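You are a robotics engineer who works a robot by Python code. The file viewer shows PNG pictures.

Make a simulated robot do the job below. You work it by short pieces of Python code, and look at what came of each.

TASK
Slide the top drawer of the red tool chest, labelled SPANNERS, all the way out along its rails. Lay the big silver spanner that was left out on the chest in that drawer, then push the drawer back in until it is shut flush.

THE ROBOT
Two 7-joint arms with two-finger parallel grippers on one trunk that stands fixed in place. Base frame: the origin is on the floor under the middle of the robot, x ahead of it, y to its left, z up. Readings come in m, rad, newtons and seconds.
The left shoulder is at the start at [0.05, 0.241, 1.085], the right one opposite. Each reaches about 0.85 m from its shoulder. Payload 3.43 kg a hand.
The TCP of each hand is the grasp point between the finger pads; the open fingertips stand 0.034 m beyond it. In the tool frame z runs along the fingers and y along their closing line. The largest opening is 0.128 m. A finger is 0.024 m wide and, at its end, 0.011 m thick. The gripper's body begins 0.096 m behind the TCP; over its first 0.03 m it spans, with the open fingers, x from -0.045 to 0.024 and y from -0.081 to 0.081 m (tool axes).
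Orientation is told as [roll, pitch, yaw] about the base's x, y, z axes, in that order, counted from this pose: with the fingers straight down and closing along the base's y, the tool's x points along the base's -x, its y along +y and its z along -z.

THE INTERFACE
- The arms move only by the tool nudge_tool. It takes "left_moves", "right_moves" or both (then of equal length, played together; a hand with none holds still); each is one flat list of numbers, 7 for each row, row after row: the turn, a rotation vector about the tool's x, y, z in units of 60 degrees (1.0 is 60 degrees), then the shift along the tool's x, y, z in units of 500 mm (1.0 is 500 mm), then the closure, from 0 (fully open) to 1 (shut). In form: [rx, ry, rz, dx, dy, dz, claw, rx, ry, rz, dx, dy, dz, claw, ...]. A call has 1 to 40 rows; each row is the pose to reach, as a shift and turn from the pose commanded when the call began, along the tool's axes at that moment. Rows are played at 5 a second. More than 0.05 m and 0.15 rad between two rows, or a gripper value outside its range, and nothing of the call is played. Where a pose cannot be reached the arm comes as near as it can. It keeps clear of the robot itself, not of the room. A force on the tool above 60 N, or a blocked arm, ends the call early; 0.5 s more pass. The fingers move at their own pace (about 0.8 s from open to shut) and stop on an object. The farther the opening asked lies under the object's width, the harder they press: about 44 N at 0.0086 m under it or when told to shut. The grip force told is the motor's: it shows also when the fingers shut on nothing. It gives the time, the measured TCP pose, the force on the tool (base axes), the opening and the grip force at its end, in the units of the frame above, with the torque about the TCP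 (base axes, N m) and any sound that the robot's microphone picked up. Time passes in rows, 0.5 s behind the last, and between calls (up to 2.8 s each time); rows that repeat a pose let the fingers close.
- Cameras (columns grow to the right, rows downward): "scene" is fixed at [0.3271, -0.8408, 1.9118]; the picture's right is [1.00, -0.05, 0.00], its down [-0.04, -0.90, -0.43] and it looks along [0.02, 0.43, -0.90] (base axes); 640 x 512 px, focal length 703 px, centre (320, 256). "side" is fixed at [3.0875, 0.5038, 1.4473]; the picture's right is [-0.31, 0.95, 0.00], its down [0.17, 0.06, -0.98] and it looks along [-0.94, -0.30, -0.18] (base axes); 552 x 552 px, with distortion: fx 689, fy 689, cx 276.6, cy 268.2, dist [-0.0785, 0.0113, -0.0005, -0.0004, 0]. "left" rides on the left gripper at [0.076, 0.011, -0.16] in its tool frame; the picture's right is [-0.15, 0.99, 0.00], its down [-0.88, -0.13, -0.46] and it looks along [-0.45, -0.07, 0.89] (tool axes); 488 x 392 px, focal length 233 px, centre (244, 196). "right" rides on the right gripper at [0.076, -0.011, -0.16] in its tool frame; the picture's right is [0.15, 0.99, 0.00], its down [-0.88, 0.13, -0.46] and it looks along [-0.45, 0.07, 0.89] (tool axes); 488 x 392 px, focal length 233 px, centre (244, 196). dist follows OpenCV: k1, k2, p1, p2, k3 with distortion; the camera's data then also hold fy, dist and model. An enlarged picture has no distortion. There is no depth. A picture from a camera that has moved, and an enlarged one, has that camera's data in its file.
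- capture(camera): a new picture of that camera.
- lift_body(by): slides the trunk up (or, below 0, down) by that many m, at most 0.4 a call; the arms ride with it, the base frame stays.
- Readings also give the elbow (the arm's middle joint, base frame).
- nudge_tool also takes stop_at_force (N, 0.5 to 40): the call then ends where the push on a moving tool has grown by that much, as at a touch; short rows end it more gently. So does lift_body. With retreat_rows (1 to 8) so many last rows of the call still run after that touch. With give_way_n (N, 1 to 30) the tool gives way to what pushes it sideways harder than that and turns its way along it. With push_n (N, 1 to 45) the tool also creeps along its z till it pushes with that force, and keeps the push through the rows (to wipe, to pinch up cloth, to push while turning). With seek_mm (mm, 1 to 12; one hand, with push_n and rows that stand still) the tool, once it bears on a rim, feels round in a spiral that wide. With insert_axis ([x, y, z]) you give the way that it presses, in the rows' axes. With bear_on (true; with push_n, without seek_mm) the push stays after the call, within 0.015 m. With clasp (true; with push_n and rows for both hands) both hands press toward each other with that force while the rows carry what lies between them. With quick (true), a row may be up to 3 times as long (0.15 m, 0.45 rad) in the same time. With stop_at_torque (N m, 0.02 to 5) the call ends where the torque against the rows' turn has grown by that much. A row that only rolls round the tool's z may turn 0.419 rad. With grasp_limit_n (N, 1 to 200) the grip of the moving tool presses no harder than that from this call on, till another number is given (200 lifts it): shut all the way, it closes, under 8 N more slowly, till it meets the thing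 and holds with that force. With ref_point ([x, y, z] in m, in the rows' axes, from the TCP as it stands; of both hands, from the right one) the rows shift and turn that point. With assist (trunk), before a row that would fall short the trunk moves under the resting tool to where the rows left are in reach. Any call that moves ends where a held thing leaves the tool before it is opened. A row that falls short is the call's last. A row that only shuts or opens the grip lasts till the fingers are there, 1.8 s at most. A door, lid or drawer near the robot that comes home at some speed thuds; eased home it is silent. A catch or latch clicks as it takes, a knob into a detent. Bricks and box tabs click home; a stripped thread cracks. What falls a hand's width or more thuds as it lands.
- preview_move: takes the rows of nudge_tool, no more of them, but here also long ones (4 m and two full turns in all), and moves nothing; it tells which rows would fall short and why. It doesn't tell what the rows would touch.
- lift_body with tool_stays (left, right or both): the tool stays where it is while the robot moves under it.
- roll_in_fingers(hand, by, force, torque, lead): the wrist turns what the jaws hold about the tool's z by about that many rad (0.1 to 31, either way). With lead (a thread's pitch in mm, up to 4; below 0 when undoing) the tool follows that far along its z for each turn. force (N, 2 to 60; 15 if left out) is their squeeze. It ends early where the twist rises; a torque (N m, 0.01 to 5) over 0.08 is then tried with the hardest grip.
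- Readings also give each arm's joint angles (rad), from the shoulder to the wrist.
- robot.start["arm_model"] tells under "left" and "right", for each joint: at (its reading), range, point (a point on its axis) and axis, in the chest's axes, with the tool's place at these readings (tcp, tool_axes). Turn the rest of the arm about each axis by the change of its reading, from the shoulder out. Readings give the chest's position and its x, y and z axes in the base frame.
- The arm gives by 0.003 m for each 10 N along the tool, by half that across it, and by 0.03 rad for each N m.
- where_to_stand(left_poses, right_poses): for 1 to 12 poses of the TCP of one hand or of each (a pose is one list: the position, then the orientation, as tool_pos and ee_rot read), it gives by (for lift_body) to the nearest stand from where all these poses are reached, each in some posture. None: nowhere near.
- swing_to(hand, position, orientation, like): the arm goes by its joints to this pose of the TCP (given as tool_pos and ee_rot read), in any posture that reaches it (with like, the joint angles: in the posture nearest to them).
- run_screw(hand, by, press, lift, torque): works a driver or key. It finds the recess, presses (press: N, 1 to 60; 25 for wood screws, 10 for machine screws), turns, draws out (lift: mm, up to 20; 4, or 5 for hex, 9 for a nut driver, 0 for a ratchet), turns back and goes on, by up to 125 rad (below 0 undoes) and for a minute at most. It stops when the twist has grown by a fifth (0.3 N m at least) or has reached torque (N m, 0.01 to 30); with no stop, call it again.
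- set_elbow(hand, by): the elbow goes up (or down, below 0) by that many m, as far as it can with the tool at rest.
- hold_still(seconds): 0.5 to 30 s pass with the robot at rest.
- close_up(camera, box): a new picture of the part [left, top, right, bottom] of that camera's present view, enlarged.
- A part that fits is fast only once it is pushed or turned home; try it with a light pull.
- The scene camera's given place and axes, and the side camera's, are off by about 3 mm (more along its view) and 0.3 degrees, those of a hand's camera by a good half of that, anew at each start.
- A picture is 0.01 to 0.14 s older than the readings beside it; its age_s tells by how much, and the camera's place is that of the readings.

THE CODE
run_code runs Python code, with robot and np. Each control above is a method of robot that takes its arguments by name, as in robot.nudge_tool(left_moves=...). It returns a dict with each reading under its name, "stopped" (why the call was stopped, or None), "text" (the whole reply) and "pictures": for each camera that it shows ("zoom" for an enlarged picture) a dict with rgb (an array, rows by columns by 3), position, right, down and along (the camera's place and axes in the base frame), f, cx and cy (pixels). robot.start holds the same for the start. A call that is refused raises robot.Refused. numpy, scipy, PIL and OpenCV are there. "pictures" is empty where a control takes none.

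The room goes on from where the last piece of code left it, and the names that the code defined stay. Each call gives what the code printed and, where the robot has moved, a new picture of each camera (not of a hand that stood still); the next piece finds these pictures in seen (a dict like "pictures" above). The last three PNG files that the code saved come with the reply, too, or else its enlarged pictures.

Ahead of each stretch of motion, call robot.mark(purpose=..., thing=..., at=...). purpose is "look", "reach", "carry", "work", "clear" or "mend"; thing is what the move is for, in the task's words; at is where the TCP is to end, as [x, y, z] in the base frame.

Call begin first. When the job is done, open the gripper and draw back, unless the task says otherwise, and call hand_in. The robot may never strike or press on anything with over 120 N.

Request:
begin()

```text
The code runs in /workdir/runs/start0.
clock: 0.0
left_tool_pos: [0.4344, -0.07, 1.0874]
left_ee_rot: [0.001, 0.001, -0.001]
left_contact_force: [-0.9, -0.2, 0.0]
left_torque: [0.01, 0.03, 0.01]
left_width: 0.128
left_grip_force: 0.0
left_joint angles: [2.009, -0.106, -1.368, 1.035, -1.255, 1.911, -1.901]
left_elbow: [0.3242, 0.1882, 1.2189]
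right_tool_pos: [0.3594, -0.3942, 1.083]
right_ee_rot: [-0.001, 0.001, -0.001]
right_contact_force: [0.1, -0.1, -0.2]
right_torque: [-0.01, -0.01, 0.0]
right_width: 0.1284
right_grip_force: 0.1
right_joint angles: [-0.087, 2.147, 0.438, 1.77, -0.935, 1.733, -2.733]
right_elbow: [0.0842, -0.4958, 1.2587]
trunk travel left (down, up): [-0.256, 0.145]
chest position: [0.0005, -0.0009, 1.086]
chest axes: [[1.0, 0.0, 0.0], [0.0, 1.0, 0.0], [0.0, 0.0, 1.0]]
at 0 s; pictures: scene, right, left, side
```

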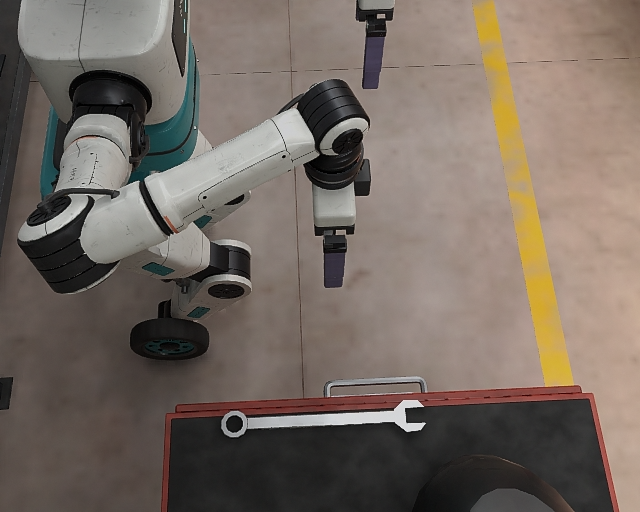

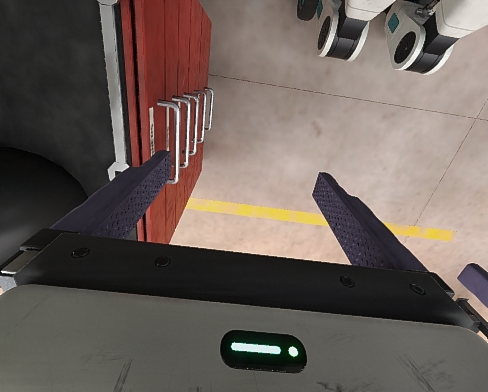

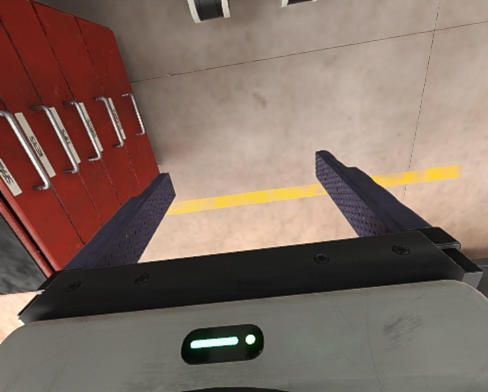

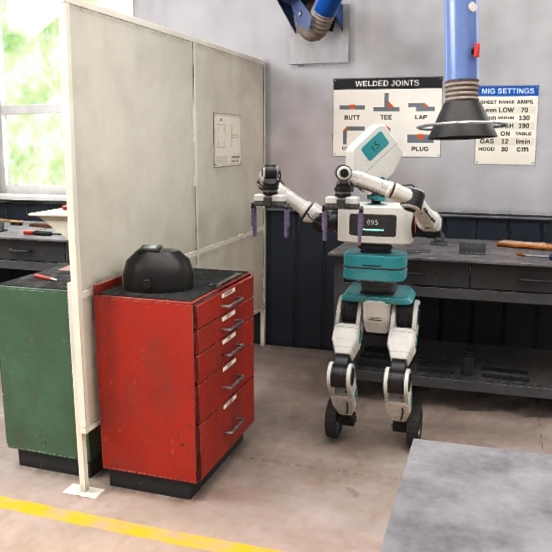

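```python
from PIL import Image
import json
print(robot.start.keys())
print(robot.start['text'])
print(robot.start['arm_model'])
P0=robot.start['pictures']
for k,v in P0.items():
    print(k,{a:b for a,b in v.items() if a!='rgb'})
z1=robot.close_up(camera='side',box=[160,240,280,360])
z2=robot.close_up(camera='scene',box=[200,340,460,470])
z3=robot.close_up(camera='right',box=[80,0,260,200])
print(z1['text'])
for z in (z1,z2,z3): print({a:(b if a!='rgb' else b.shape) for a,b in z['pictures']['zoom'].items()})
```

```text
dict_keys(['stopped', 'text', 'clock', 'left_tool_pos', 'left_ee_rot', 'left_contact_force', 'left_torque', 'left_width', 'left_grip_force', 'left_joint angles', 'left_elbow', 'right_tool_pos', 'right_ee_rot', 'right_contact_force', 'right_torque', 'right_width', 'right_grip_force', 'right_joint angles', 'right_elbow', 'trunk travel left (down, up)', 'chest position', 'chest axes', 'pictures', 'arm_model'])
clock: 0.0
left_tool_pos: [0.4344, -0.07, 1.0874]
left_ee_rot: [0.001, 0.001, -0.001]
left_contact_force: [-0.9, -0.2, 0.0]
left_torque: [0.01, 0.03, 0.01]
left_width: 0.128
left_grip_force: 0.0
left_joint angles: [2.009, -0.106, -1.368, 1.035, -1.255, 1.911, -1.901]
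left_elbow: [0.3242, 0.1882, 1.2189]
right_tool_pos: [0.3594, -0.3942, 1.083]
right_ee_rot: [-0.001, 0.001, -0.001]
right_contact_force: [0.1, -0.1, -0.2]
right_torque: [-0.01, -0.01, 0.0]
right_width: 0.1284
right_grip_force: 0.1
right_joint angles: [-0.087, 2.147, 0.438, 1.77, -0.935, 1.733, -2.733]
right_elbow: [0.0842, -0.4958, 1.2587]
trunk travel left (down, up): [-0.256, 0.145]
chest position: [0.0005, -0.0009, 1.086]
chest axes: [[1.0, 0.0, 0.0], [0.0, 1.0, 0.0], [0.0, 0.0, 1.0]]
{'left': {'at': [2.00835, -0.10594, -1.36869, 1.03498, -1.25559, 1.91131, -1.90084], 'range': [[-1.15192, 2.96706], [-0.40143, 2.56563], [-2.56563, 2.56563], [0.03491, 2.51327], [-2.86234, 2.86234], [-2.00713, 2.00713], [-3.00197, 3.00197]], 'point': [[0.05, 0.1768, 0.0], [0.05, 0.2412, 0.0], [0.1338, 0.2313, 0.0392], [0.3256, 0.1889, 0.1334], [0.3723, 0.1114, 0.1712], [0.4348, -0.0705, 0.2393], [0.4347, -0.0705, 0.1843]], 'axis': [[0.0, -1.0, 0.0], [-0.4237, 0.0, 0.9058], [-0.9007, 0.1058, -0.4213], [0.3958, -0.1996, -0.8964], [-0.306, 0.8916, -0.3337], [0.9459, 0.3245, -0.0004], [0.0005, -0.0002, 1.0]], 'slides': [False, False, False, False, False, False, False], 'tcp': [0.4346, -0.0705, 0.0033], 'tool_axes': [[-1.0, -0.0004, 0.0005], [-0.0004, 1.0, 0.0002], [-0.0005, 0.0002, -1.0]]}, 'right': {'at': [-0.08814, 2.14658, 0.43755, 1.76889, -0.93515, 1.73346, -2.73388], 'range': [[-1.15192, 2.96706], [-0.40143, 2.56563], [-2.56563, 2.56563], [0.03491, 2.51327], [-2.86234, 2.86234], [-2.00713, 2.00713], [-3.00197, 3.00197]], 'point': [[0.05, -0.1767, 0.0], [0.05, -0.2411, 0.0], [0.0545, -0.3192, 0.0504], [0.0835, -0.4965, 0.1736], [0.1751, -0.4745, 0.2009], [0.3599, -0.3947, 0.234], [0.3599, -0.3947, 0.179]], 'axis': [[0.0, -1.0, 0.0], [-0.9961, 0.0, 0.088], [0.0479, -0.8387, 0.5424], [-0.3552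, 0.4933, 0.7941], [0.9059, 0.3913, 0.1622], [-0.3966, 0.918, 0.0], [0.0001, 0.0001, -1.0]], 'slides': [False, False, False, False, False, False, False], 'tcp': [0.3599, -0.3947, -0.002], 'tool_axes': [[-1.0, -0.0001, -0.0001], [-0.0001, 1.0, 0.0001], [0.0001, 0.0001, -1.0]]}}
scene {'position': array([ 0.3271, -0.8408,  1.9118]), 'right': array([ 0.9988, -0.0497,  0.    ]), 'down': array([-0.0447, -0.8996, -0.4345]), 'along': array([ 0.0216,  0.4339, -0.9007]), 'f': 703.4, 'cx': 320.0, 'cy': 256.0, 'age_s': 0.078}
right {'position': array([ 0.2835, -0.404 ,  1.2426]), 'right': array([-1.475e-01,  9.891e-01, -9.000e-04]), 'down': array([0.8801, 0.1316, 0.4563]), 'along': array([ 0.4514,  0.0664, -0.8899]), 'f': 233.4, 'cx': 244.0, 'cy': 196.0, 'age_s': 0.035}
left {'position': array([ 0.3575, -0.061 ,  1.2479]), 'right': array([ 0.1452,  0.9894, -0.0016]), 'down': array([ 0.8817, -0.1286,  0.4539]), 'along': array([ 0.4489, -0.0673, -0.8911]), 'f': 233.4, 'cx': 244.0, 'cy': 196.0, 'age_s': 0.038}
side {'position': array([3.0875, 0.5038, 1.4473]), 'right': array([-0.306,  0.952,  0.   ]), 'down': array([ 0.175 ,  0.0563, -0.983 ]), 'along': array([-0.9358, -0.3008, -0.1838]), 'f': 689.0, 'cx': 276.6, 'cy': 268.2, 'fy': 689.0, 'dist': array([-0.0785,  0.0113, -0.0005, -0.0004,  0.    ]), 'model': 'radial', 'age_s': 0.081}
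4.58 times; it has an f, cx and cy of its own
{'position': array([3.0875, 0.5038, 1.4473]), 'right': array([-0.306,  0.952,  0.   ]), 'down': array([ 0.175 ,  0.0563, -0.983 ]), 'along': array([-0.9358, -0.3008, -0.1838]), 'f': 3158.0, 'cx': 536.3, 'cy': 129.5, 'age_s': 0.081, 'rgb': (552, 552, 3)}
{'position': array([ 0.3271, -0.8408,  1.9118]), 'right': array([ 0.9988, -0.0497,  0.    ]), 'down': array([-0.0447, -0.8996, -0.4345]), 'along': array([ 0.0216,  0.4339, -0.9007]), 'f': 1731.3, 'cx': 295.4, 'cy': -110.8, 'age_s': 0.078, 'rgb': (512, 640, 3)}
{'position': array([ 0.2835, -0.404 ,  1.2426]), 'right': array([-1.475e-01,  9.891e-01, -9.000e-04]), 'down': array([0.8801, 0.1316, 0.4563]), 'along': array([ 0.4514,  0.0664, -0.8899]), 'f': 457.5, 'cx': 389.0, 'cy': 384.2, 'age_s': 0.035, 'rgb': (392, 488, 3)}
at 0 s; pictures: 002_zoom.png, 003_zoom.png, 004_zoom.png
```

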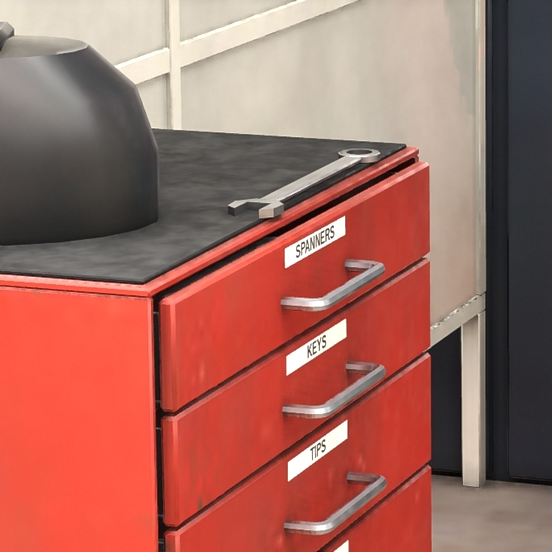

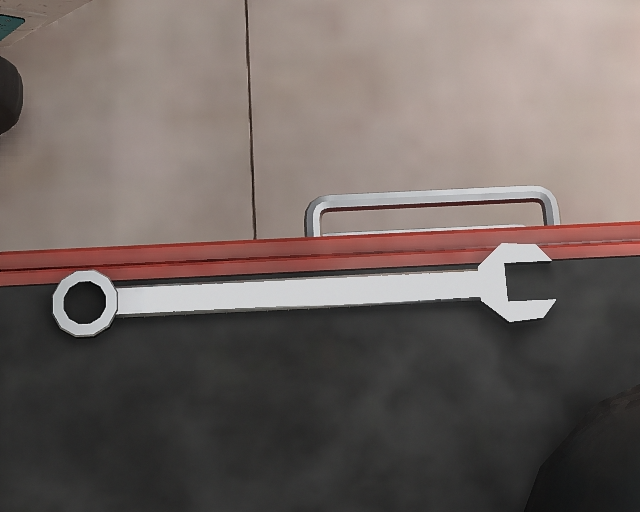

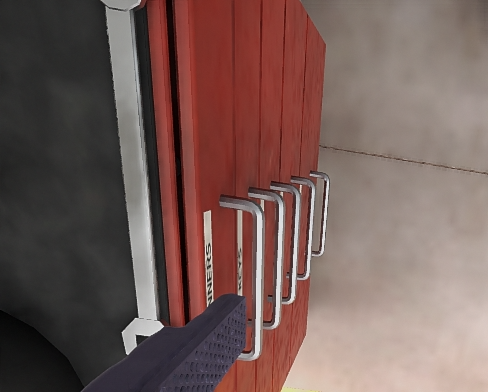

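```python
def ray(c,u,v):
    d=c['along']+c['right']*(u-c['cx'])/c['f']+c['down']*(v-c['cy'])/c['f']
    return np.array(c['position']),d/np.linalg.norm(d)
def tri(*obs):
    A=np.zeros((3,3));b=np.zeros(3);rs=[]
    for c,u,v in obs:
        p,d=ray(c,u,v);M=np.eye(3)-np.outer(d,d);A+=M;b+=M@p;rs.append((p,M))
    x=np.linalg.solve(A,b)
    return x.round(4),[round(float(np.linalg.norm(M@(x-p))),4) for p,M in rs]
def proj(c,x):
    d=np.array(x)-c['position']
    return np.array([c['cx']+c['f']*(d@c['right'])/(d@c['along']),c['cy']+c['f']*(d@c['down'])/(d@c['along'])])
def onz(c,u,v,z):
    p,d=ray(c,u,v);return (p+d*(z-p[2])/d[2]).round(4)
def zoom(cam,box): return robot.close_up(camera=cam,box=box)['pictures']['zoom']
S1=z1['pictures']['zoom'];C1=z2['pictures']['zoom'];R1=z3['pictures']['zoom']
S2=zoom('side',[195,260,255,320])
C2=zoom('scene',[310,355,440,459])
C3=zoom('scene',[155,360,285,464])
```

```text
at 0 s; pictures: 005_zoom.png, 006_zoom.png, 007_zoom.png
```

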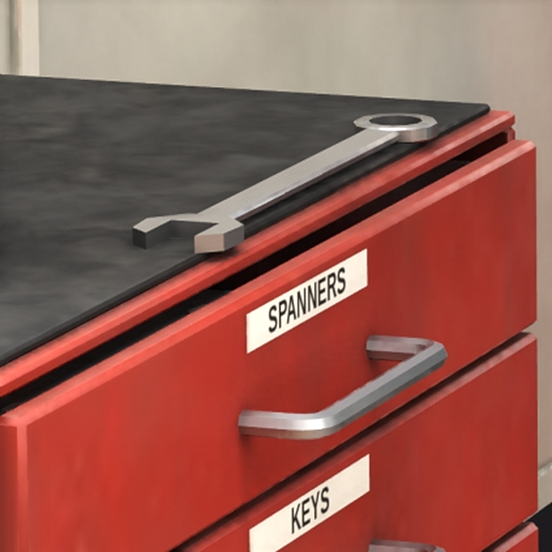

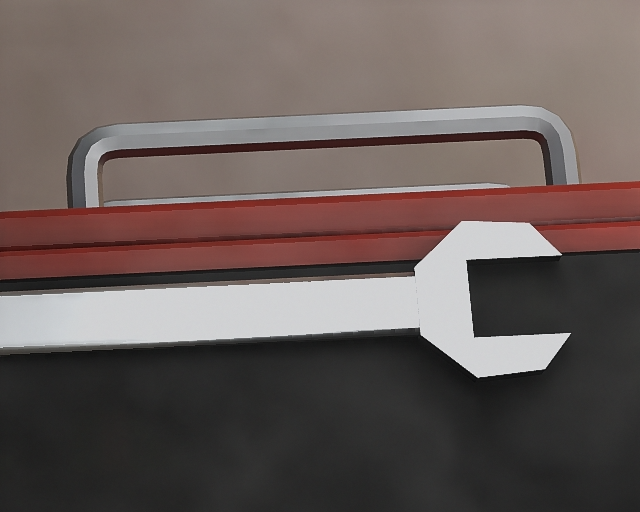

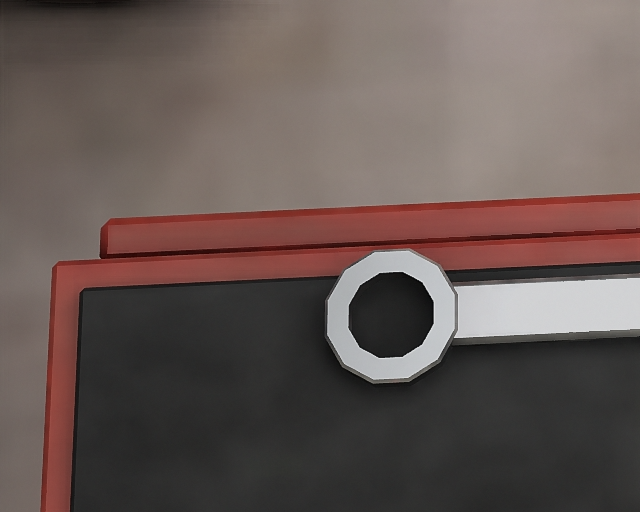

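```python
print('ring top',tri((S2,395,121),(C3,391,315)))
print('jaw tip back top',tri((S2,134,230),(C2,570,334)))
print('jaw tip front top',tri((S2,195,236),(C2,561,255)))
print('mat corner',tri((S2,487,104),(C3,82,290)))
print('chest corner',tri((S2,512,112),(C3,55,263)))
print('drawer corner',tri((S2,533,143),(C3,106,220)))
print('handle corner near(-x)',tri((S2,438,353),(C2,93,146),(R1,257,207)))
print('handle corner far(+x)',tri((S2,320,426),(C2,552,128),(R1,255,355)))
print('handle corner near(-x)',tri((S2,438,353),(C2,93,146)),tri((C2,93,146),(R1,257,207)))
print('handle corner far(+x)',tri((S2,320,426),(C2,552,128)),tri((C2,552,128),(R1,255,355)))
print('handle root near',tri((S2,370,347),(R1,221,202)))
C4=zoom('scene',[510,355,640,459])
R2=zoom('right',[135,85,215,195])
L2=zoom('left',[0,90,140,210])
```

```text
ring top (array([ 0.2108, -0.6041,  0.8493]), [0.0015, 0.0015])
jaw tip back top (array([ 0.4987, -0.6186,  0.8514]), [0.0031, 0.0031])
jaw tip front top (array([ 0.4979, -0.5917,  0.8498]), [0.0007, 0.0007])
mat corner (array([ 0.1148, -0.5904,  0.8413]), [0.002, 0.002])
chest corner (array([ 0.1051, -0.5804,  0.836 ]), [0.0021, 0.0021])
drawer corner (array([ 0.1179, -0.5644,  0.8233]), [0.0021, 0.0021])
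handle corner near(-x) (array([ 0.355 , -0.527 ,  0.7673]), [0.0026, 0.0025, 0.0041])
handle corner far(+x) (array([ 0.5116, -0.5267,  0.7678]), [0.0017, 0.0023, 0.0031])
handle corner near(-x) (array([ 0.3577, -0.528 ,  0.769 ]), [0.0005, 0.0005]) (array([ 0.3553, -0.5257,  0.7601]), [0.0025, 0.0025])
handle corner far(+x) (array([ 0.5121, -0.5282,  0.7692]), [0.001, 0.001]) (array([ 0.5143, -0.5261,  0.7586]), [0.0001, 0.0001])
handle root near (array([ 0.3532, -0.5618,  0.7674]), [0.0029, 0.0029])
at 0 s; pictures: 008_zoom.png, 009_zoom.png, 010_zoom.png
```

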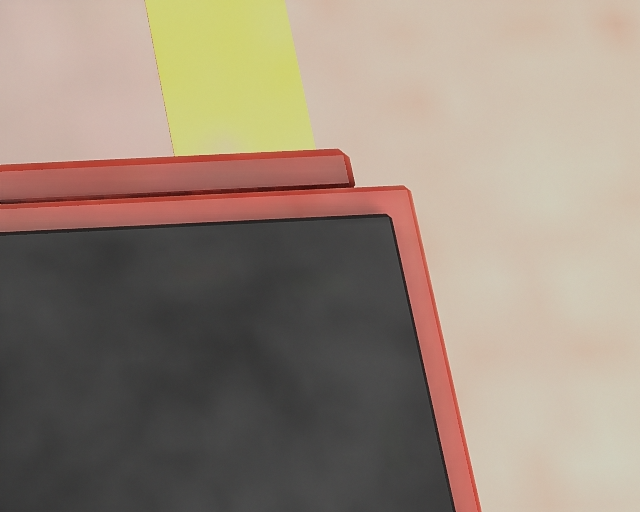

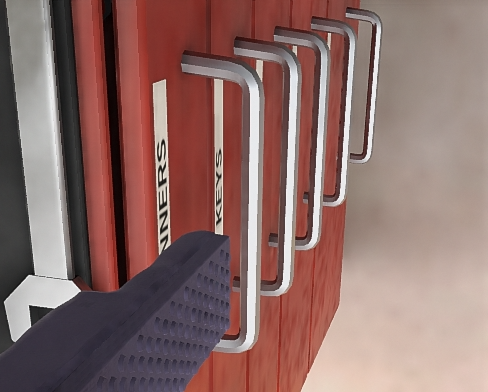

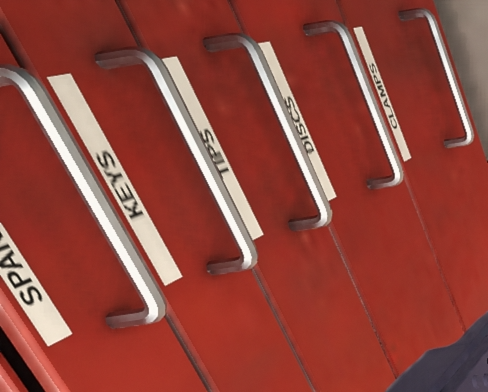

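```python
S3=zoom('side',[235,165,315,245])
S4=zoom('side',[80,230,220,370])
S5=zoom('side',[310,220,450,360])
print('drawer corner +x',tri((S1,168,300),(C4,344,152)))
print('chest corner +x',tri((S1,150,287),(C4,408,188)))
print('mat corner +x',tri((S1,143,281),(C4,389,216)))
for z in (0.823,):
    print(onz(C3,110,218,z),onz(C3,639,194,z),onz(C2,0,211,z),onz(C2,639,181,z),onz(C4,0,165,z),onz(C4,340,149,z))
for z in (0.768,):
    print('bar edges',onz(C2,150,122,z),onz(C2,150,157,z),onz(C2,500,106,z),onz(C2,500,141,z))
print('bar', tri((L2,150,309),(C2,552,128),(S2,320,426),(R2,247,342)))
print('root far', tri((L2,110,322),(S2,243,423)))
for z in (0.848,):
    print('shaft',onz(C1,130,287,z),onz(C1,130,317,z),onz(C1,470,269,z),onz(C1,470,300,z))
```

```text
drawer corner +x (array([ 0.751 , -0.5665,  0.8262]), [0.0019, 0.0019])
chest corner +x (array([ 0.7628, -0.5798,  0.8388]), [0.0006, 0.0006])
mat corner +x (array([ 0.7542, -0.5895,  0.8413]), [0.0, 0.0])
[ 0.1182 -0.5617  0.823 ] [ 0.2858 -0.5624  0.823 ] [ 0.3253 -0.5619  0.823 ] [ 0.5296 -0.5624  0.823 ] [ 0.6407 -0.5627  0.823 ] [ 0.7505 -0.5629  0.823 ]
bar edges [ 0.3772 -0.5199  0.768 ] [ 0.3765 -0.532   0.768 ] [ 0.496  -0.5203  0.768 ] [ 0.4947 -0.5323  0.768 ]
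bar (array([ 0.509 , -0.528 ,  0.7698]), [0.0055, 0.0036, 0.0012, 0.005])
root far (array([ 0.5109, -0.5657,  0.7685]), [0.0011, 0.0011])
shaft [ 0.2377 -0.5942  0.848 ] [ 0.2375 -0.6125  0.848 ] [ 0.4473 -0.5935  0.848 ] [ 0.4455 -0.6125  0.848 ]
at 0 s; pictures: 011_zoom.png, 012_zoom.png, 013_zoom.png
```

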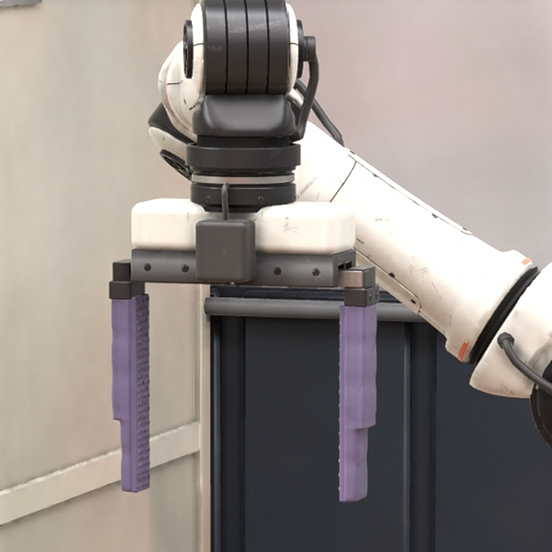

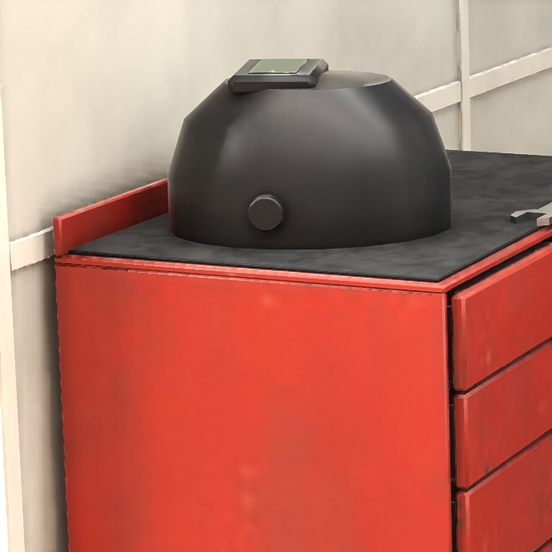

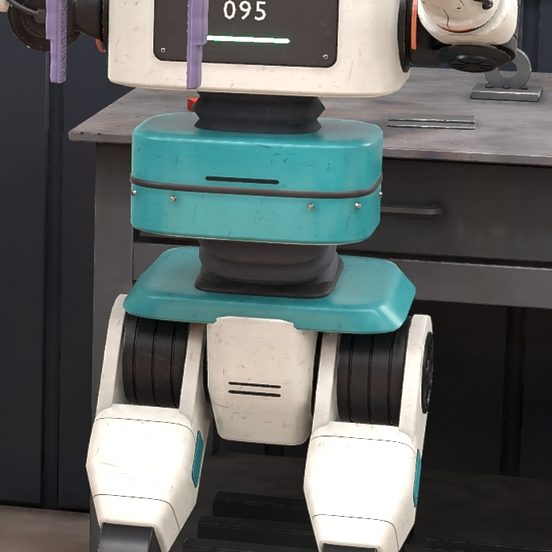

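```python
from scipy.spatial.transform import Rotation as Rot, Slerp
from scipy.interpolate import CubicSpline
def onx(c,u,v,x):
    p,d=ray(c,u,v);return (p+d*(x-p[0])/d[0]).round(4)
print('back corner',onx(S4,55,258,0.763),'front',onx(S4,446,284,0.763),'drawer bottom',onx(S4,462,391,0.751))
R0=np.diag([-1.,1,-1])
def Rof(e): return Rot.from_euler('xyz',e).as_matrix()@R0
def clo(w): return float(np.clip(1-w/0.128,0,1))
def mkrows(p0,e0,poses):
    Rc=Rof(e0);out=[]
    for p,e,c in poses:
        rv=Rot.from_matrix(Rc.T@Rof(e)).as_rotvec()/np.radians(60)
        d=Rc.T@(np.array(p)-np.array(p0))/0.5
        out+=[*map(float,rv),*map(float,d),float(c)]
    return out
p0=np.array(robot.start['right_tool_pos']);e0=np.array(robot.start['right_ee_rot'])
for pitch in (0,-0.35):
    e=[0,pitch,0]
    poses=[([0.434,-0.526,0.87],e,0.78),([0.434,-0.526,0.78],e,0.78)]+[([0.434,-0.526+t,0.78],e,0.9) for t in (0.1,0.2,0.25,0.28,0.31,0.34,0.37,0.40)]
    print(pitch,robot.preview_move(right_moves=mkrows(p0,e0,poses))['text'])
    for T in (0.28,0.31,0.34):
        poses=[([0.434,-0.526,0.87],e,0.78),([0.434,-0.526,0.78],e,0.78),([0.434,-0.526+T,0.78],e,0.9),([0.434,-0.526+T,0.88],e,0.78),([0.35,-0.603,0.93],[0,0,0],0.6),([0.35,-0.603,0.877],[0,0,0],0.6)]
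        print(pitch,T,robot.preview_move(right_moves=mkrows(p0,e0,poses))['text'])
```

```text
back corner [ 0.763  -1.0132  0.835 ] front [ 0.763  -0.5771  0.8397] drawer bottom [ 0.751  -0.5681  0.7296]
0 right hand would fall short: row 1, 2, 9, 10 (row 1: joint 1, 7 at its end (1 is at the shoulder); short by 0.008 m and 0.0 rad; another posture of the arm reaches the last pose; with assist the robot looks for a place from which the rows are in reach)
0 0.28 right hand would fall short: row 1, 2, 5, 6 (row 1: joint 1, 7 at its end (1 is at the shoulder); short by 0.008 m and 0.0 rad; another posture of the arm reaches the last pose; with assist the robot looks for a place from which the rows are in reach)
0 0.31 right hand would fall short: row 1, 2, 5, 6 (row 1: joint 1, 7 at its end (1 is at the shoulder); short by 0.008 m and 0.0 rad; another posture of the arm reaches the last pose; with assist the robot looks for a place from which the rows are in reach)
0 0.34 right hand would fall short: row 1, 2, 4, 5, 6 (row 1: joint 1, 7 at its end (1 is at the shoulder); short by 0.008 m and 0.0 rad; another posture of the arm reaches the last pose; with assist the robot looks for a place from which the rows are in reach)
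-0.35 every row is in reach
-0.35 0.28 right hand would fall short: row 5, 6 (row 5: joint 7 at its end (1 is at the shoulder); short by 0.074 m and 0.07 rad; another posture of the arm reaches the last pose; with assist the robot looks for a place from which the rows are in reach)
-0.35 0.31 right hand would fall short: row 5, 6 (row 5: joint 7 at its end (1 is at the shoulder); short by 0.073 m and 0.07 rad; another posture of the arm reaches the last pose; with assist the robot looks for a place from which the rows are in reach)
-0.35 0.34 right hand would fall short: row 5, 6 (row 5: joint 7 at its end (1 is at the shoulder); short by 0.072 m and 0.052 rad; another posture of the arm reaches the last pose; with assist the robot looks for a place from which the rows are in reach)
at 0 s; pictures: scene, side
```

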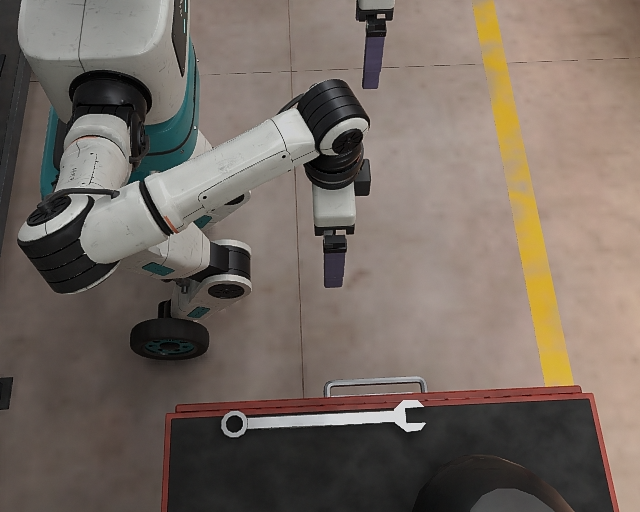

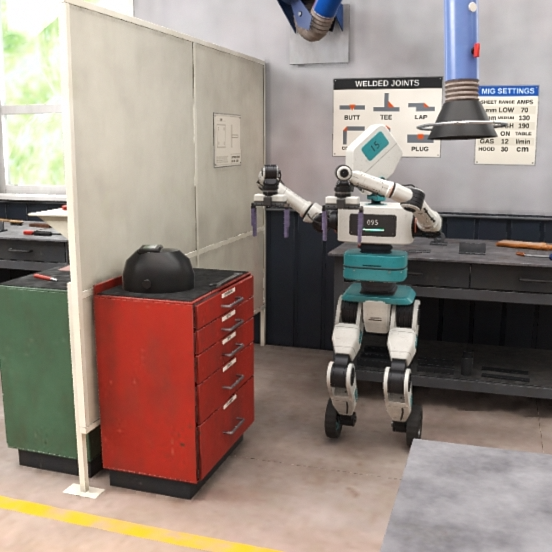

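```python
def mkrows(p0,e0,poses):
    # rotation vectors are kept continuous from row to row
    Rc=Rof(e0);out=[];prev=np.zeros(3)
    for p,e,c in poses:
        rv=Rot.from_matrix(Rc.T@Rof(e)).as_rotvec()
        n=np.linalg.norm(rv)
        if n>1e-6:
            alt=rv/n*(n-2*np.pi)
            if np.linalg.norm(alt-prev)<np.linalg.norm(rv-prev): rv=alt
        prev=rv
        d=Rc.T@(np.array(p)-np.array(p0))/0.5
        out+=[*map(float,rv/np.radians(60)),*map(float,d),float(c)]
    return out
def trap(n,ramp=0.25):
    t=np.linspace(0,1,2001);v=np.minimum(1,np.minimum(t/ramp,(1-t)/ramp));v=np.sin(v*np.pi/2)
    s=np.cumsum(v);s/=s[-1]
    return np.interp(np.arange(1,n+1)/n,t,s)
E=[0,0,-np.pi]
pre=np.array([0.434,-0.526,0.87])
app=[(p0+(pre-p0)*s,[0,0,-np.pi*s],0.78*s) for s in trap(26,0.15)]
for T in (0.28,0.31,0.34,0.37):
    poses=app+[([0.434,-0.526,0.78],E,0.78),([0.434,-0.526+T,0.78],E,0.9),([0.434,-0.526+T,0.88],E,0.78),([0.35,-0.603,0.93],E,0.6),([0.35,-0.603,0.877],E,0.6),([0.35,-0.603,0.93],E,0.6),([0.43,-0.40,0.93],E,0.6),([0.43,-0.40,0.78],E,0.6)]
    print(T,robot.preview_move(right_moves=mkrows(p0,e0,poses))['text'])
```

```text
0.28 every row is in reach
0.31 every row is in reach
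0.34 right hand would fall short: row 29 (row 29: the arm would meet the other arm; short by 0.033 m and 0.0 rad; another posture of the arm reaches the last pose; with assist the robot looks for a place from which the rows are in reach)
0.37 right hand would fall short: row 28, 29, 30 (row 28: joint 1, 2 at its end (1 is at the shoulder); short by 0.027 m and 0.0 rad; another posture of the arm reaches the last pose; with assist the robot looks for a place from which the rows are in reach)
at 0 s; pictures: scene, side
```

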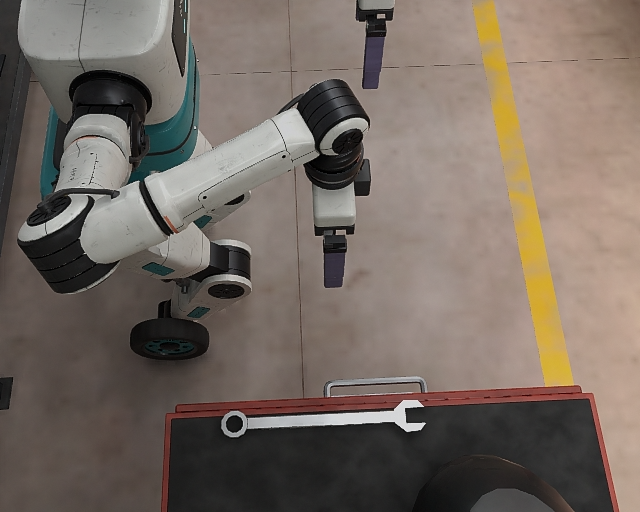

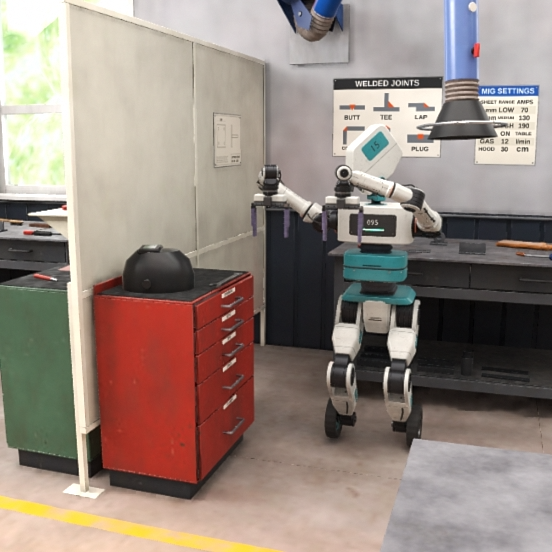

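```python
def slerp_e(ea,eb,s): return np.array(ea)+(np.array(eb)-np.array(ea))*s
for pit in (0.2,0.3):
  EH=[0,pit,-np.pi]
  pre=np.array([0.425,-0.526,0.86])
  app=[(p0+(pre-p0)*s,slerp_e([0,0,0],EH,s),0.78*s) for s in trap(26,0.15)]
  for T in (0.31,0.34,0.37,0.40):
    poses=app+[([0.428,-0.526,0.782],EH,0.78),([0.428,-0.526+T,0.782],EH,0.9),([0.425,-0.526+T,0.88],EH,0.78),([0.35,-0.603,0.93],E,0.6),([0.35,-0.603,0.877],E,0.6),([0.35,-0.603,0.93],E,0.6),([0.43,-0.40,0.93],E,0.6),([0.43,-0.40,0.78],E,0.6),([0.43,-0.40,0.88],E,0.6),([0.425,-0.526+T,0.88],EH,0.78),([0.428,-0.526+T,0.782],EH,0.9),([0.428,-0.526,0.782],EH,0.78)]
    print(pit,T,robot.preview_move(right_moves=mkrows(p0,e0,poses))['text'])
print(Rof([0,0.3,-np.pi]).round(2))
```

```text
0.2 0.31 every row is in reach
0.2 0.34 every row is in reach
0.2 0.37 right hand would fall short: row 28, 37 (row 28: joint 1, 2 at its end (1 is at the shoulder); short by 0.004 m and 0.0 rad; another posture of the arm reaches the last pose; with assist the robot looks for a place from which the rows are in reach)
0.2 0.4 right hand would fall short: row 28, 29, 36, 37 (row 28: joint 1, 2 at its end (1 is at the shoulder); short by 0.034 m and 0.0 rad; another posture of the arm reaches the last pose; with assist the robot looks for a place from which the rows are in reach)
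0.3 0.31 every row is in reach
0.3 0.34 every row is in reach
0.3 0.37 every row is in reach
0.3 0.4 every row is in reach
[[ 0.96  0.    0.3 ]
 [ 0.   -1.    0.  ]
 [ 0.3   0.   -0.96]]
at 0 s; pictures: scene, side
```

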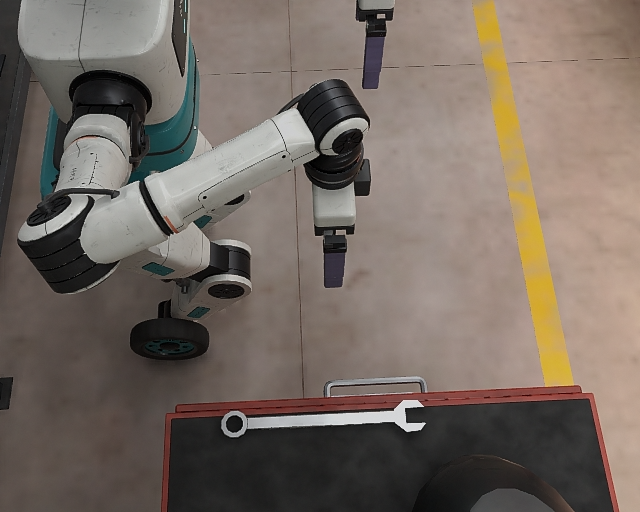

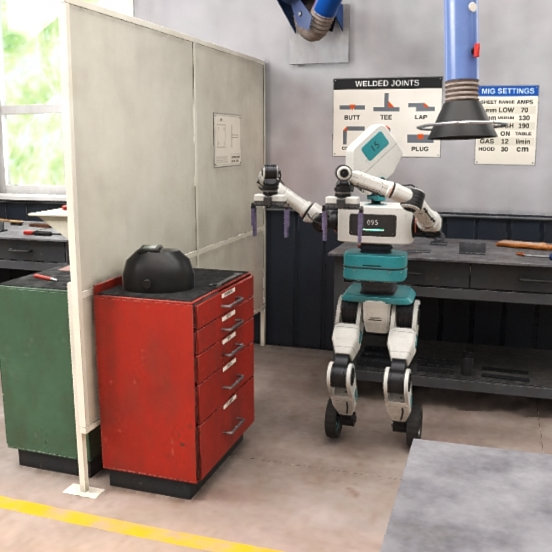

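```python
from math import comb
def bez(P,s):
    P=np.array(P,float);n=len(P)-1
    return sum(comb(n,i)*s**i*(1-s)**(n-i)*P[i] for i in range(n+1))
def bez_arc(P,ss):
    t=np.linspace(0,1,400);Q=np.array([bez(P,x) for x in t]);L=np.r_[0,np.cumsum(np.linalg.norm(np.diff(Q,axis=0),axis=1))]
    return [bez(P,np.interp(s*L[-1],L,t)) for s in ss]
cmd={'p':p0.copy(),'e':e0.copy()}
def steps(poses):
    ps=[cmd['p']]+[np.array(q[0]) for q in poses];Rs=[Rof(cmd['e'])]+[Rof(q[1]) for q in poses]
    return max(np.linalg.norm(a-b) for a,b in zip(ps,ps[1:])),max(Rot.from_matrix(a.T@b).magnitude() for a,b in zip(Rs,Rs[1:]))
def go(poses,**kw):
    r=robot.nudge_tool(right_moves=mkrows(cmd['p'],cmd['e'],poses),**kw)
    if r['stopped'] or 'give_way_n' in kw or 'push_n' in kw:
        cmd['p']=np.array(r['right_tool_pos']);cmd['e']=np.array(r['right_ee_rot'])
    else:
        cmd['p']=np.array(poses[-1][0],float);cmd['e']=np.array(poses[-1][1],float)
    print('stopped:',r['stopped']);print('\n'.join(l for l in r['text'].split('\n') if not l.startswith('left_')))
    return r
EH=np.array([0,0.3,-np.pi]);zH=Rof(EH)[:,2]
G=np.array([0.429,-0.526,0.782]);pre=G-0.07*zH
ss=trap(26,0.15)
pts=bez_arc([p0,pre-0.10*zH,pre],ss)
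poses=[(p,slerp_e(e0,EH,s),clo(0.03)*min(1,s*1.3)) for p,s in zip(pts,ss)]
print(steps(poses))
pv=robot.preview_move(right_moves=mkrows(cmd['p'],cmd['e'],poses))['text'];print(pv)
if 'every row' in pv:
    robot.mark(purpose='reach',thing='handle of the top drawer (SPANNERS)',at=G.tolist())
    r=go(poses)
```

```text
(np.float64(0.012055281341781137), 0.13619440985999)
every row is in reach
stopped: None
clock: 5.6
right_tool_pos: [0.4091, -0.5255, 0.8494]
right_ee_rot: [0.002, 0.298, -3.141]
right_contact_force: [0.1, 0.6, -1.2]
right_torque: [0.04, 0.0, -0.02]
right_width: 0.0309
right_grip_force: 0.0
right_joint angles: [-0.166, 2.168, -0.421, 1.815, -0.998, 0.625, -0.044]
right_elbow: [0.0976, -0.5016, 1.2432]
right joints allow a turn about the tool's z of: [3.84, -3.142]
trunk travel left (down, up): [-0.256, 0.145]
chest position: [0.0005, -0.0009, 1.0856]
chest axes: [[1.0, 0.0, 0.0], [0.0, 1.0, 0.0], [0.0, 0.0, 1.0]]
at 6 s; pictures: scene, right, side
```

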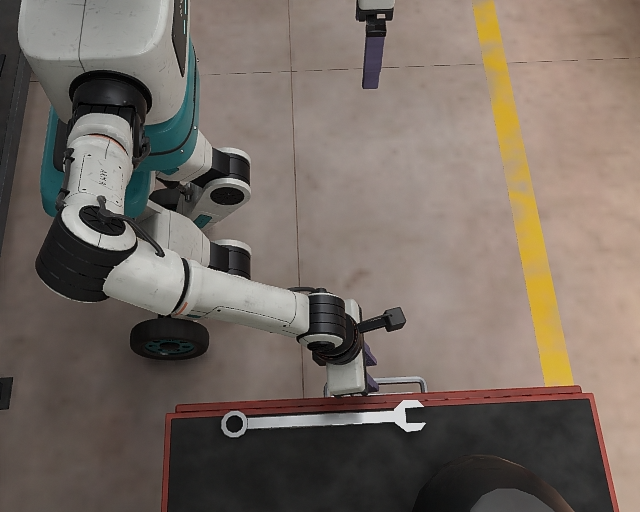

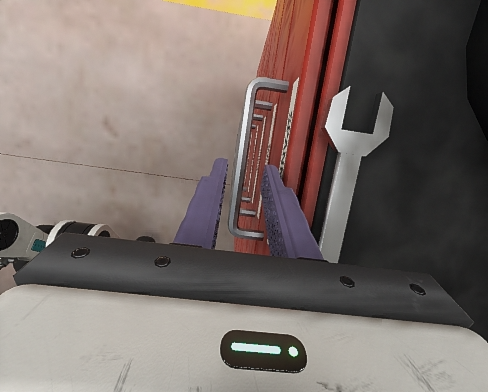

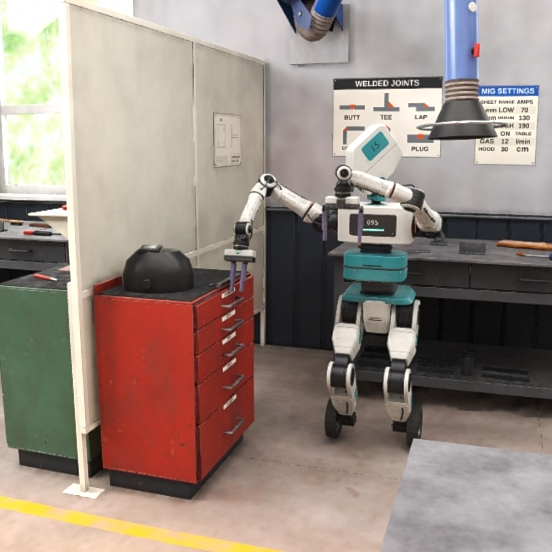

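```python
import cv2
R3=zoom('right',[180,60,410,245])
S6=zoom('side',[205,250,275,320])
def mark_img(c,pts,name,sc=2):
    im=cv2.resize(np.ascontiguousarray(c['rgb']),None,fx=sc,fy=sc,interpolation=cv2.INTER_CUBIC)
    for x in pts:
        u=(proj(c,x)*sc).round().astype(int);cv2.drawMarker(im,(int(u[0]),int(u[1])),(0,255,0),cv2.MARKER_CROSS,10,1)
    Image.fromarray(im).save(name)
tp=np.array(r['right_tool_pos']);Rt=Rof(r['right_ee_rot'])
tips=[tp+Rt@np.array([sx*0.012,sy*0.0155,0.034]) for sx in(-1,1) for sy in (-1,1)]
pts=[[x,-0.526,0.768] for x in (0.37,0.434,0.50)]+[[0.513,-0.562,0.768],[0.355,-0.562,0.768],[0.4987,-0.6186,0.8505],[0.4979,-0.5917,0.8505]]+[[0.40,-0.5938,0.848],[0.40,-0.6125,0.848]]+tips
mark_img(R3,pts,'a.png');mark_img(S6,pts,'b.png')
```

```text
at 6 s; pictures: a.png, b.png
```

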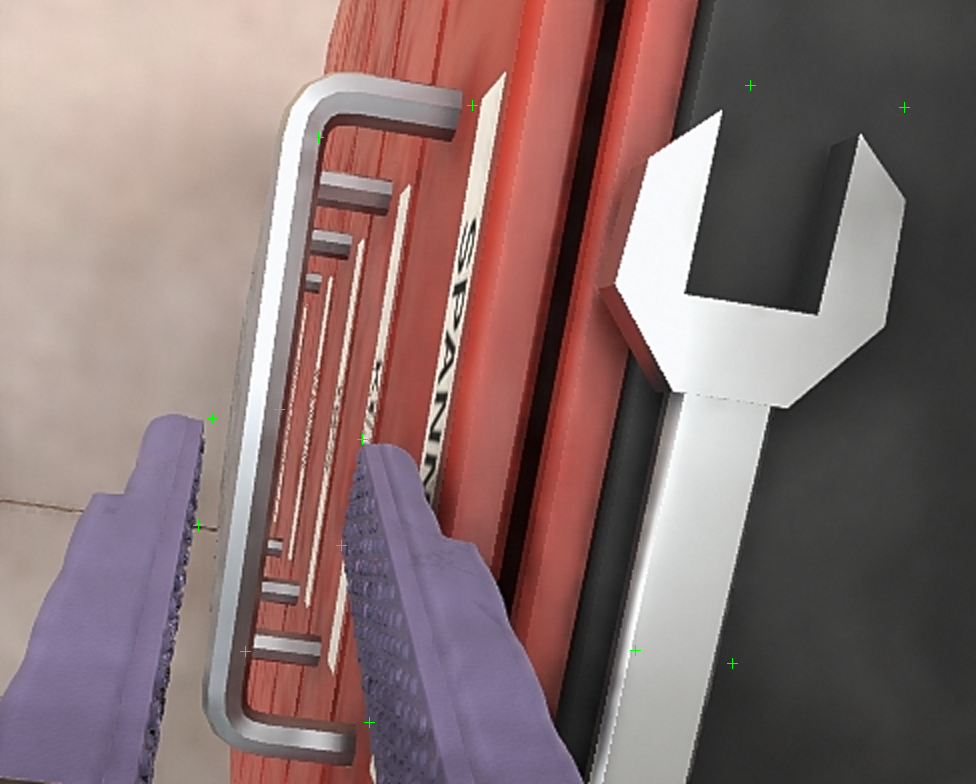

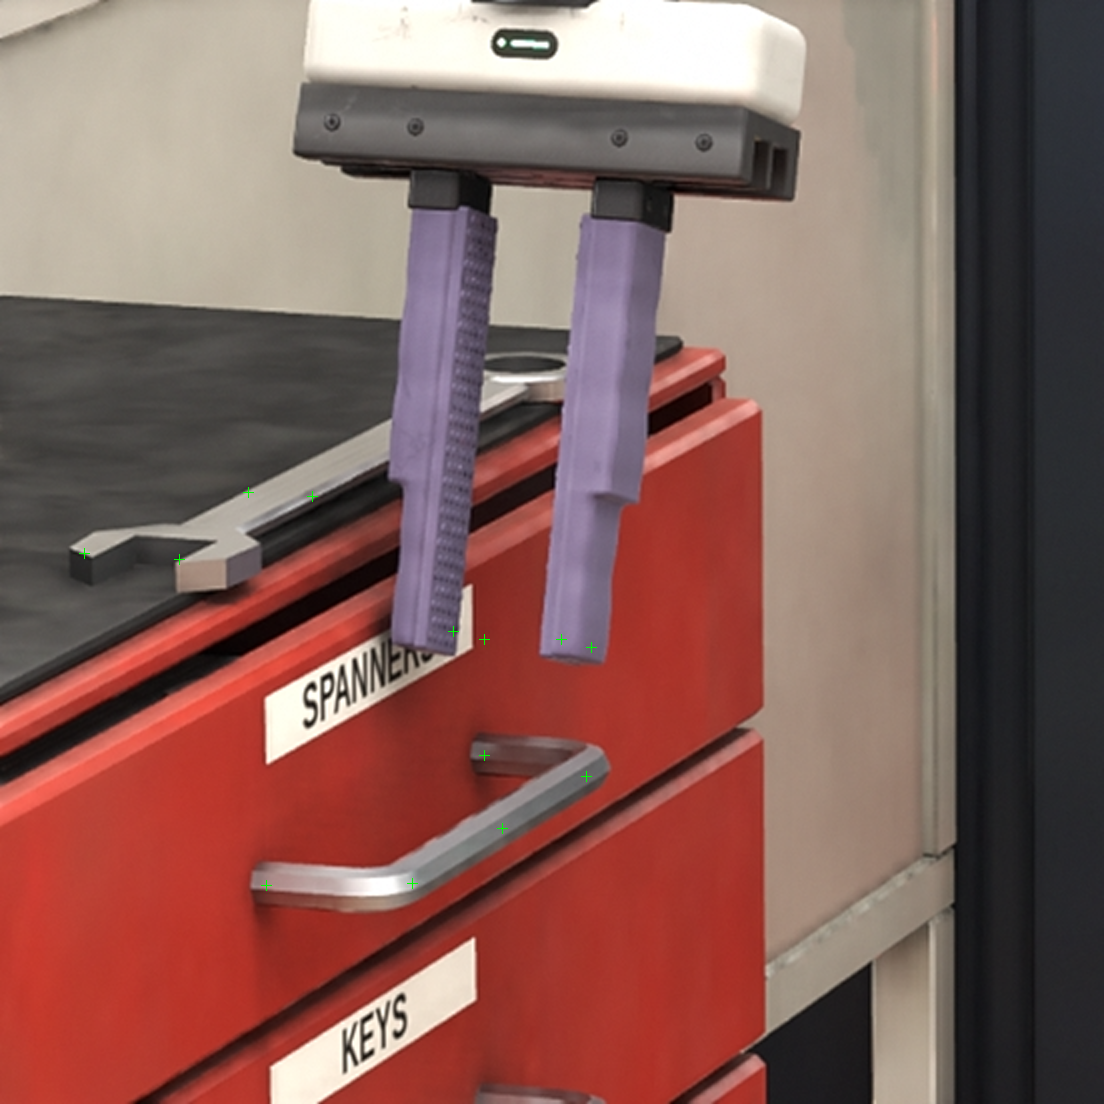

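```python
for u,v in ((296,150),(256,410),(227,660)): print('bar',onz(R3,u/2,v/2,0.771))
for u,v in ((458,114),(352,745)): print('root',onz(R3,u/2,v/2,0.771))
for u,v in ((518,20),(455,520)): print('front top edge',onz(R3,u/2,v/2,0.826))
# side camera bias from the fingertips
obs=np.array([[427,645],[457,654],[541,653]])/2
pr=np.array([[453,631],[484,639],[561,639]])/2
dpx=(obs-pr).mean(0);dist=(tp-S6['position'])@S6['along']
bias=-(S6['right']*dpx[0]+S6['down']*dpx[1])*dist/S6['f'];print('side bias',bias)
def fixS(c):
    c=dict(c);c['position']=np.array(c['position'])+bias;return c
S6f=fixS(S6)
print('jaw back',tri((S6f,71/2,548/2),(R3,861/2,134/2)))
print('jaw front',tri((S6f,177/2,560/2),(R3,722/2,110/2)))
print('root far',tri((S6f,257/2,884/2),(R3,458/2,114/2)))
print('root near',tri((S6f,477/2,754/2),(R3,352/2,745/2)))
print('jaw bottom',onx(S6f,177/2,591/2,0.496),onx(S6f,177/2,560/2,0.496))
for u,v in ((683,400),(770,410),(604,770),(690,775)): print('shaft',onz(R3,u/2,v/2,0.852))
```

```text
bar [ 0.4956 -0.5209  0.771 ]
bar [ 0.433  -0.5201  0.771 ]
bar [ 0.3678 -0.5216  0.771 ]
root [ 0.5096 -0.5584  0.771 ]
root [ 0.349 -0.558  0.771]
front top edge [ 0.5111 -0.5568  0.826 ]
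front top edge [ 0.4174 -0.5615  0.826 ]
side bias [-0.00268457  0.00602979  0.00379982]
jaw back (array([ 0.4937, -0.6143,  0.8535]), [0.0033, 0.0033])
jaw front (array([ 0.4926, -0.5871,  0.8534]), [0.0004, 0.0004])
root far (array([ 0.5096, -0.5586,  0.7716]), [0.0003, 0.0003])
root near (array([ 0.3493, -0.5585,  0.7714]), [0.0006, 0.0006])
jaw bottom [ 0.496  -0.5861  0.846 ] [ 0.496  -0.586   0.8543]
shaft [ 0.4458 -0.591   0.852 ]
shaft [ 0.4463 -0.6066  0.852 ]
shaft [ 0.3777 -0.5908  0.852 ]
shaft [ 0.3788 -0.6071  0.852 ]
at 6 s; pictures: none, as the robot has not moved
```

```python
G=np.array([0.426,-0.521,0.785])
ss=trap(7,0.35)
pts=bez_arc([cmd['p'],G-0.045*zH,G-0.03*zH,G],ss)
robot.mark(purpose='reach',thing='handle of the top drawer (SPANNERS)',at=G.tolist())
r=go([(p,EH,clo(0.03)) for p in pts]+[(G,EH,1.0)])
```

```text
stopped: None
clock: 8.0
right_tool_pos: [0.4278, -0.5231, 0.7858]
right_ee_rot: [0.002, 0.3, -3.141]
right_contact_force: [0.1, -1.9, 0.6]
right_torque: [-0.04, 0.02, -0.01]
right_width: 0.0116
right_grip_force: 44.2
right_joint angles: [-0.463, 2.107, -0.26, 1.742, -1.084, 0.499, 0.031]
right_elbow: [0.1368, -0.5107, 1.215]
right joints allow a turn about the tool's z of: [4.189, -3.142]
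trunk travel left (down, up): [-0.256, 0.145]
chest position: [0.0005, -0.001, 1.0856]
chest axes: [[1.0, 0.0, 0.0], [0.0, 1.0, 0.0002], [0.0, -0.0002, 1.0]]
at 8 s; pictures: scene, right, side
```

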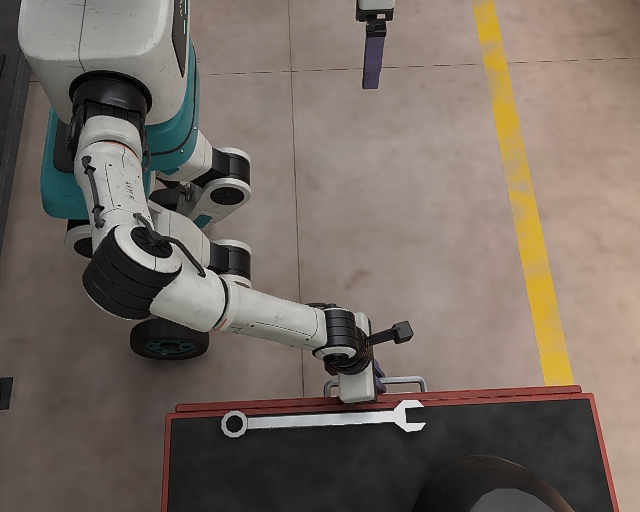

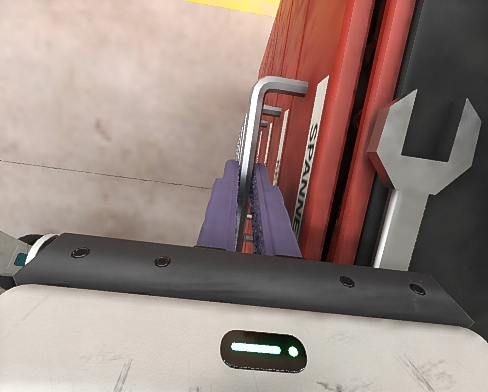

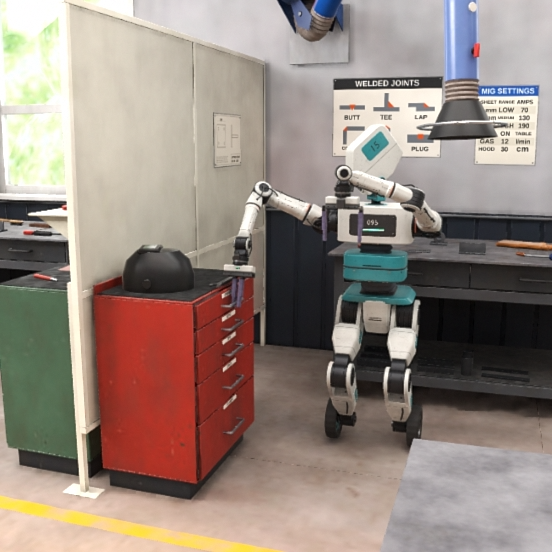

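```python
shut_tcp=np.array(r['right_tool_pos'])
robot.mark(purpose='work',thing='top drawer (SPANNERS): slide it all the way out',at=[0.426,-0.21,0.785])
a=cmd['p'].copy()
r=go([(a+np.array([0,0.17*s,0]),EH,1.0) for s in trap(15,0.3)])
```

```text
stopped: None
clock: 11.4
right_tool_pos: [0.4275, -0.3529, 0.7851]
right_ee_rot: [0.009, 0.303, -3.138]
right_contact_force: [0.1, -3.9, 2.3]
right_torque: [-0.27, -0.06, -0.05]
right_width: 0.0117
right_grip_force: 44.2
right_joint angles: [-0.672, 2.403, 0.03, 2.114, -1.738, 0.429, 1.121]
right_elbow: [0.2093, -0.4488, 1.2536]
right joints allow a turn about the tool's z of: [1.92, -4.189]
trunk travel left (down, up): [-0.256, 0.145]
chest position: [-0.0004, 0.0, 1.0858]
chest axes: [[1.0, 0.0, 0.0001], [0.0, 1.0, 0.0002], [-0.0001, -0.0002, 1.0]]
at 11 s; pictures: scene, right, side
```

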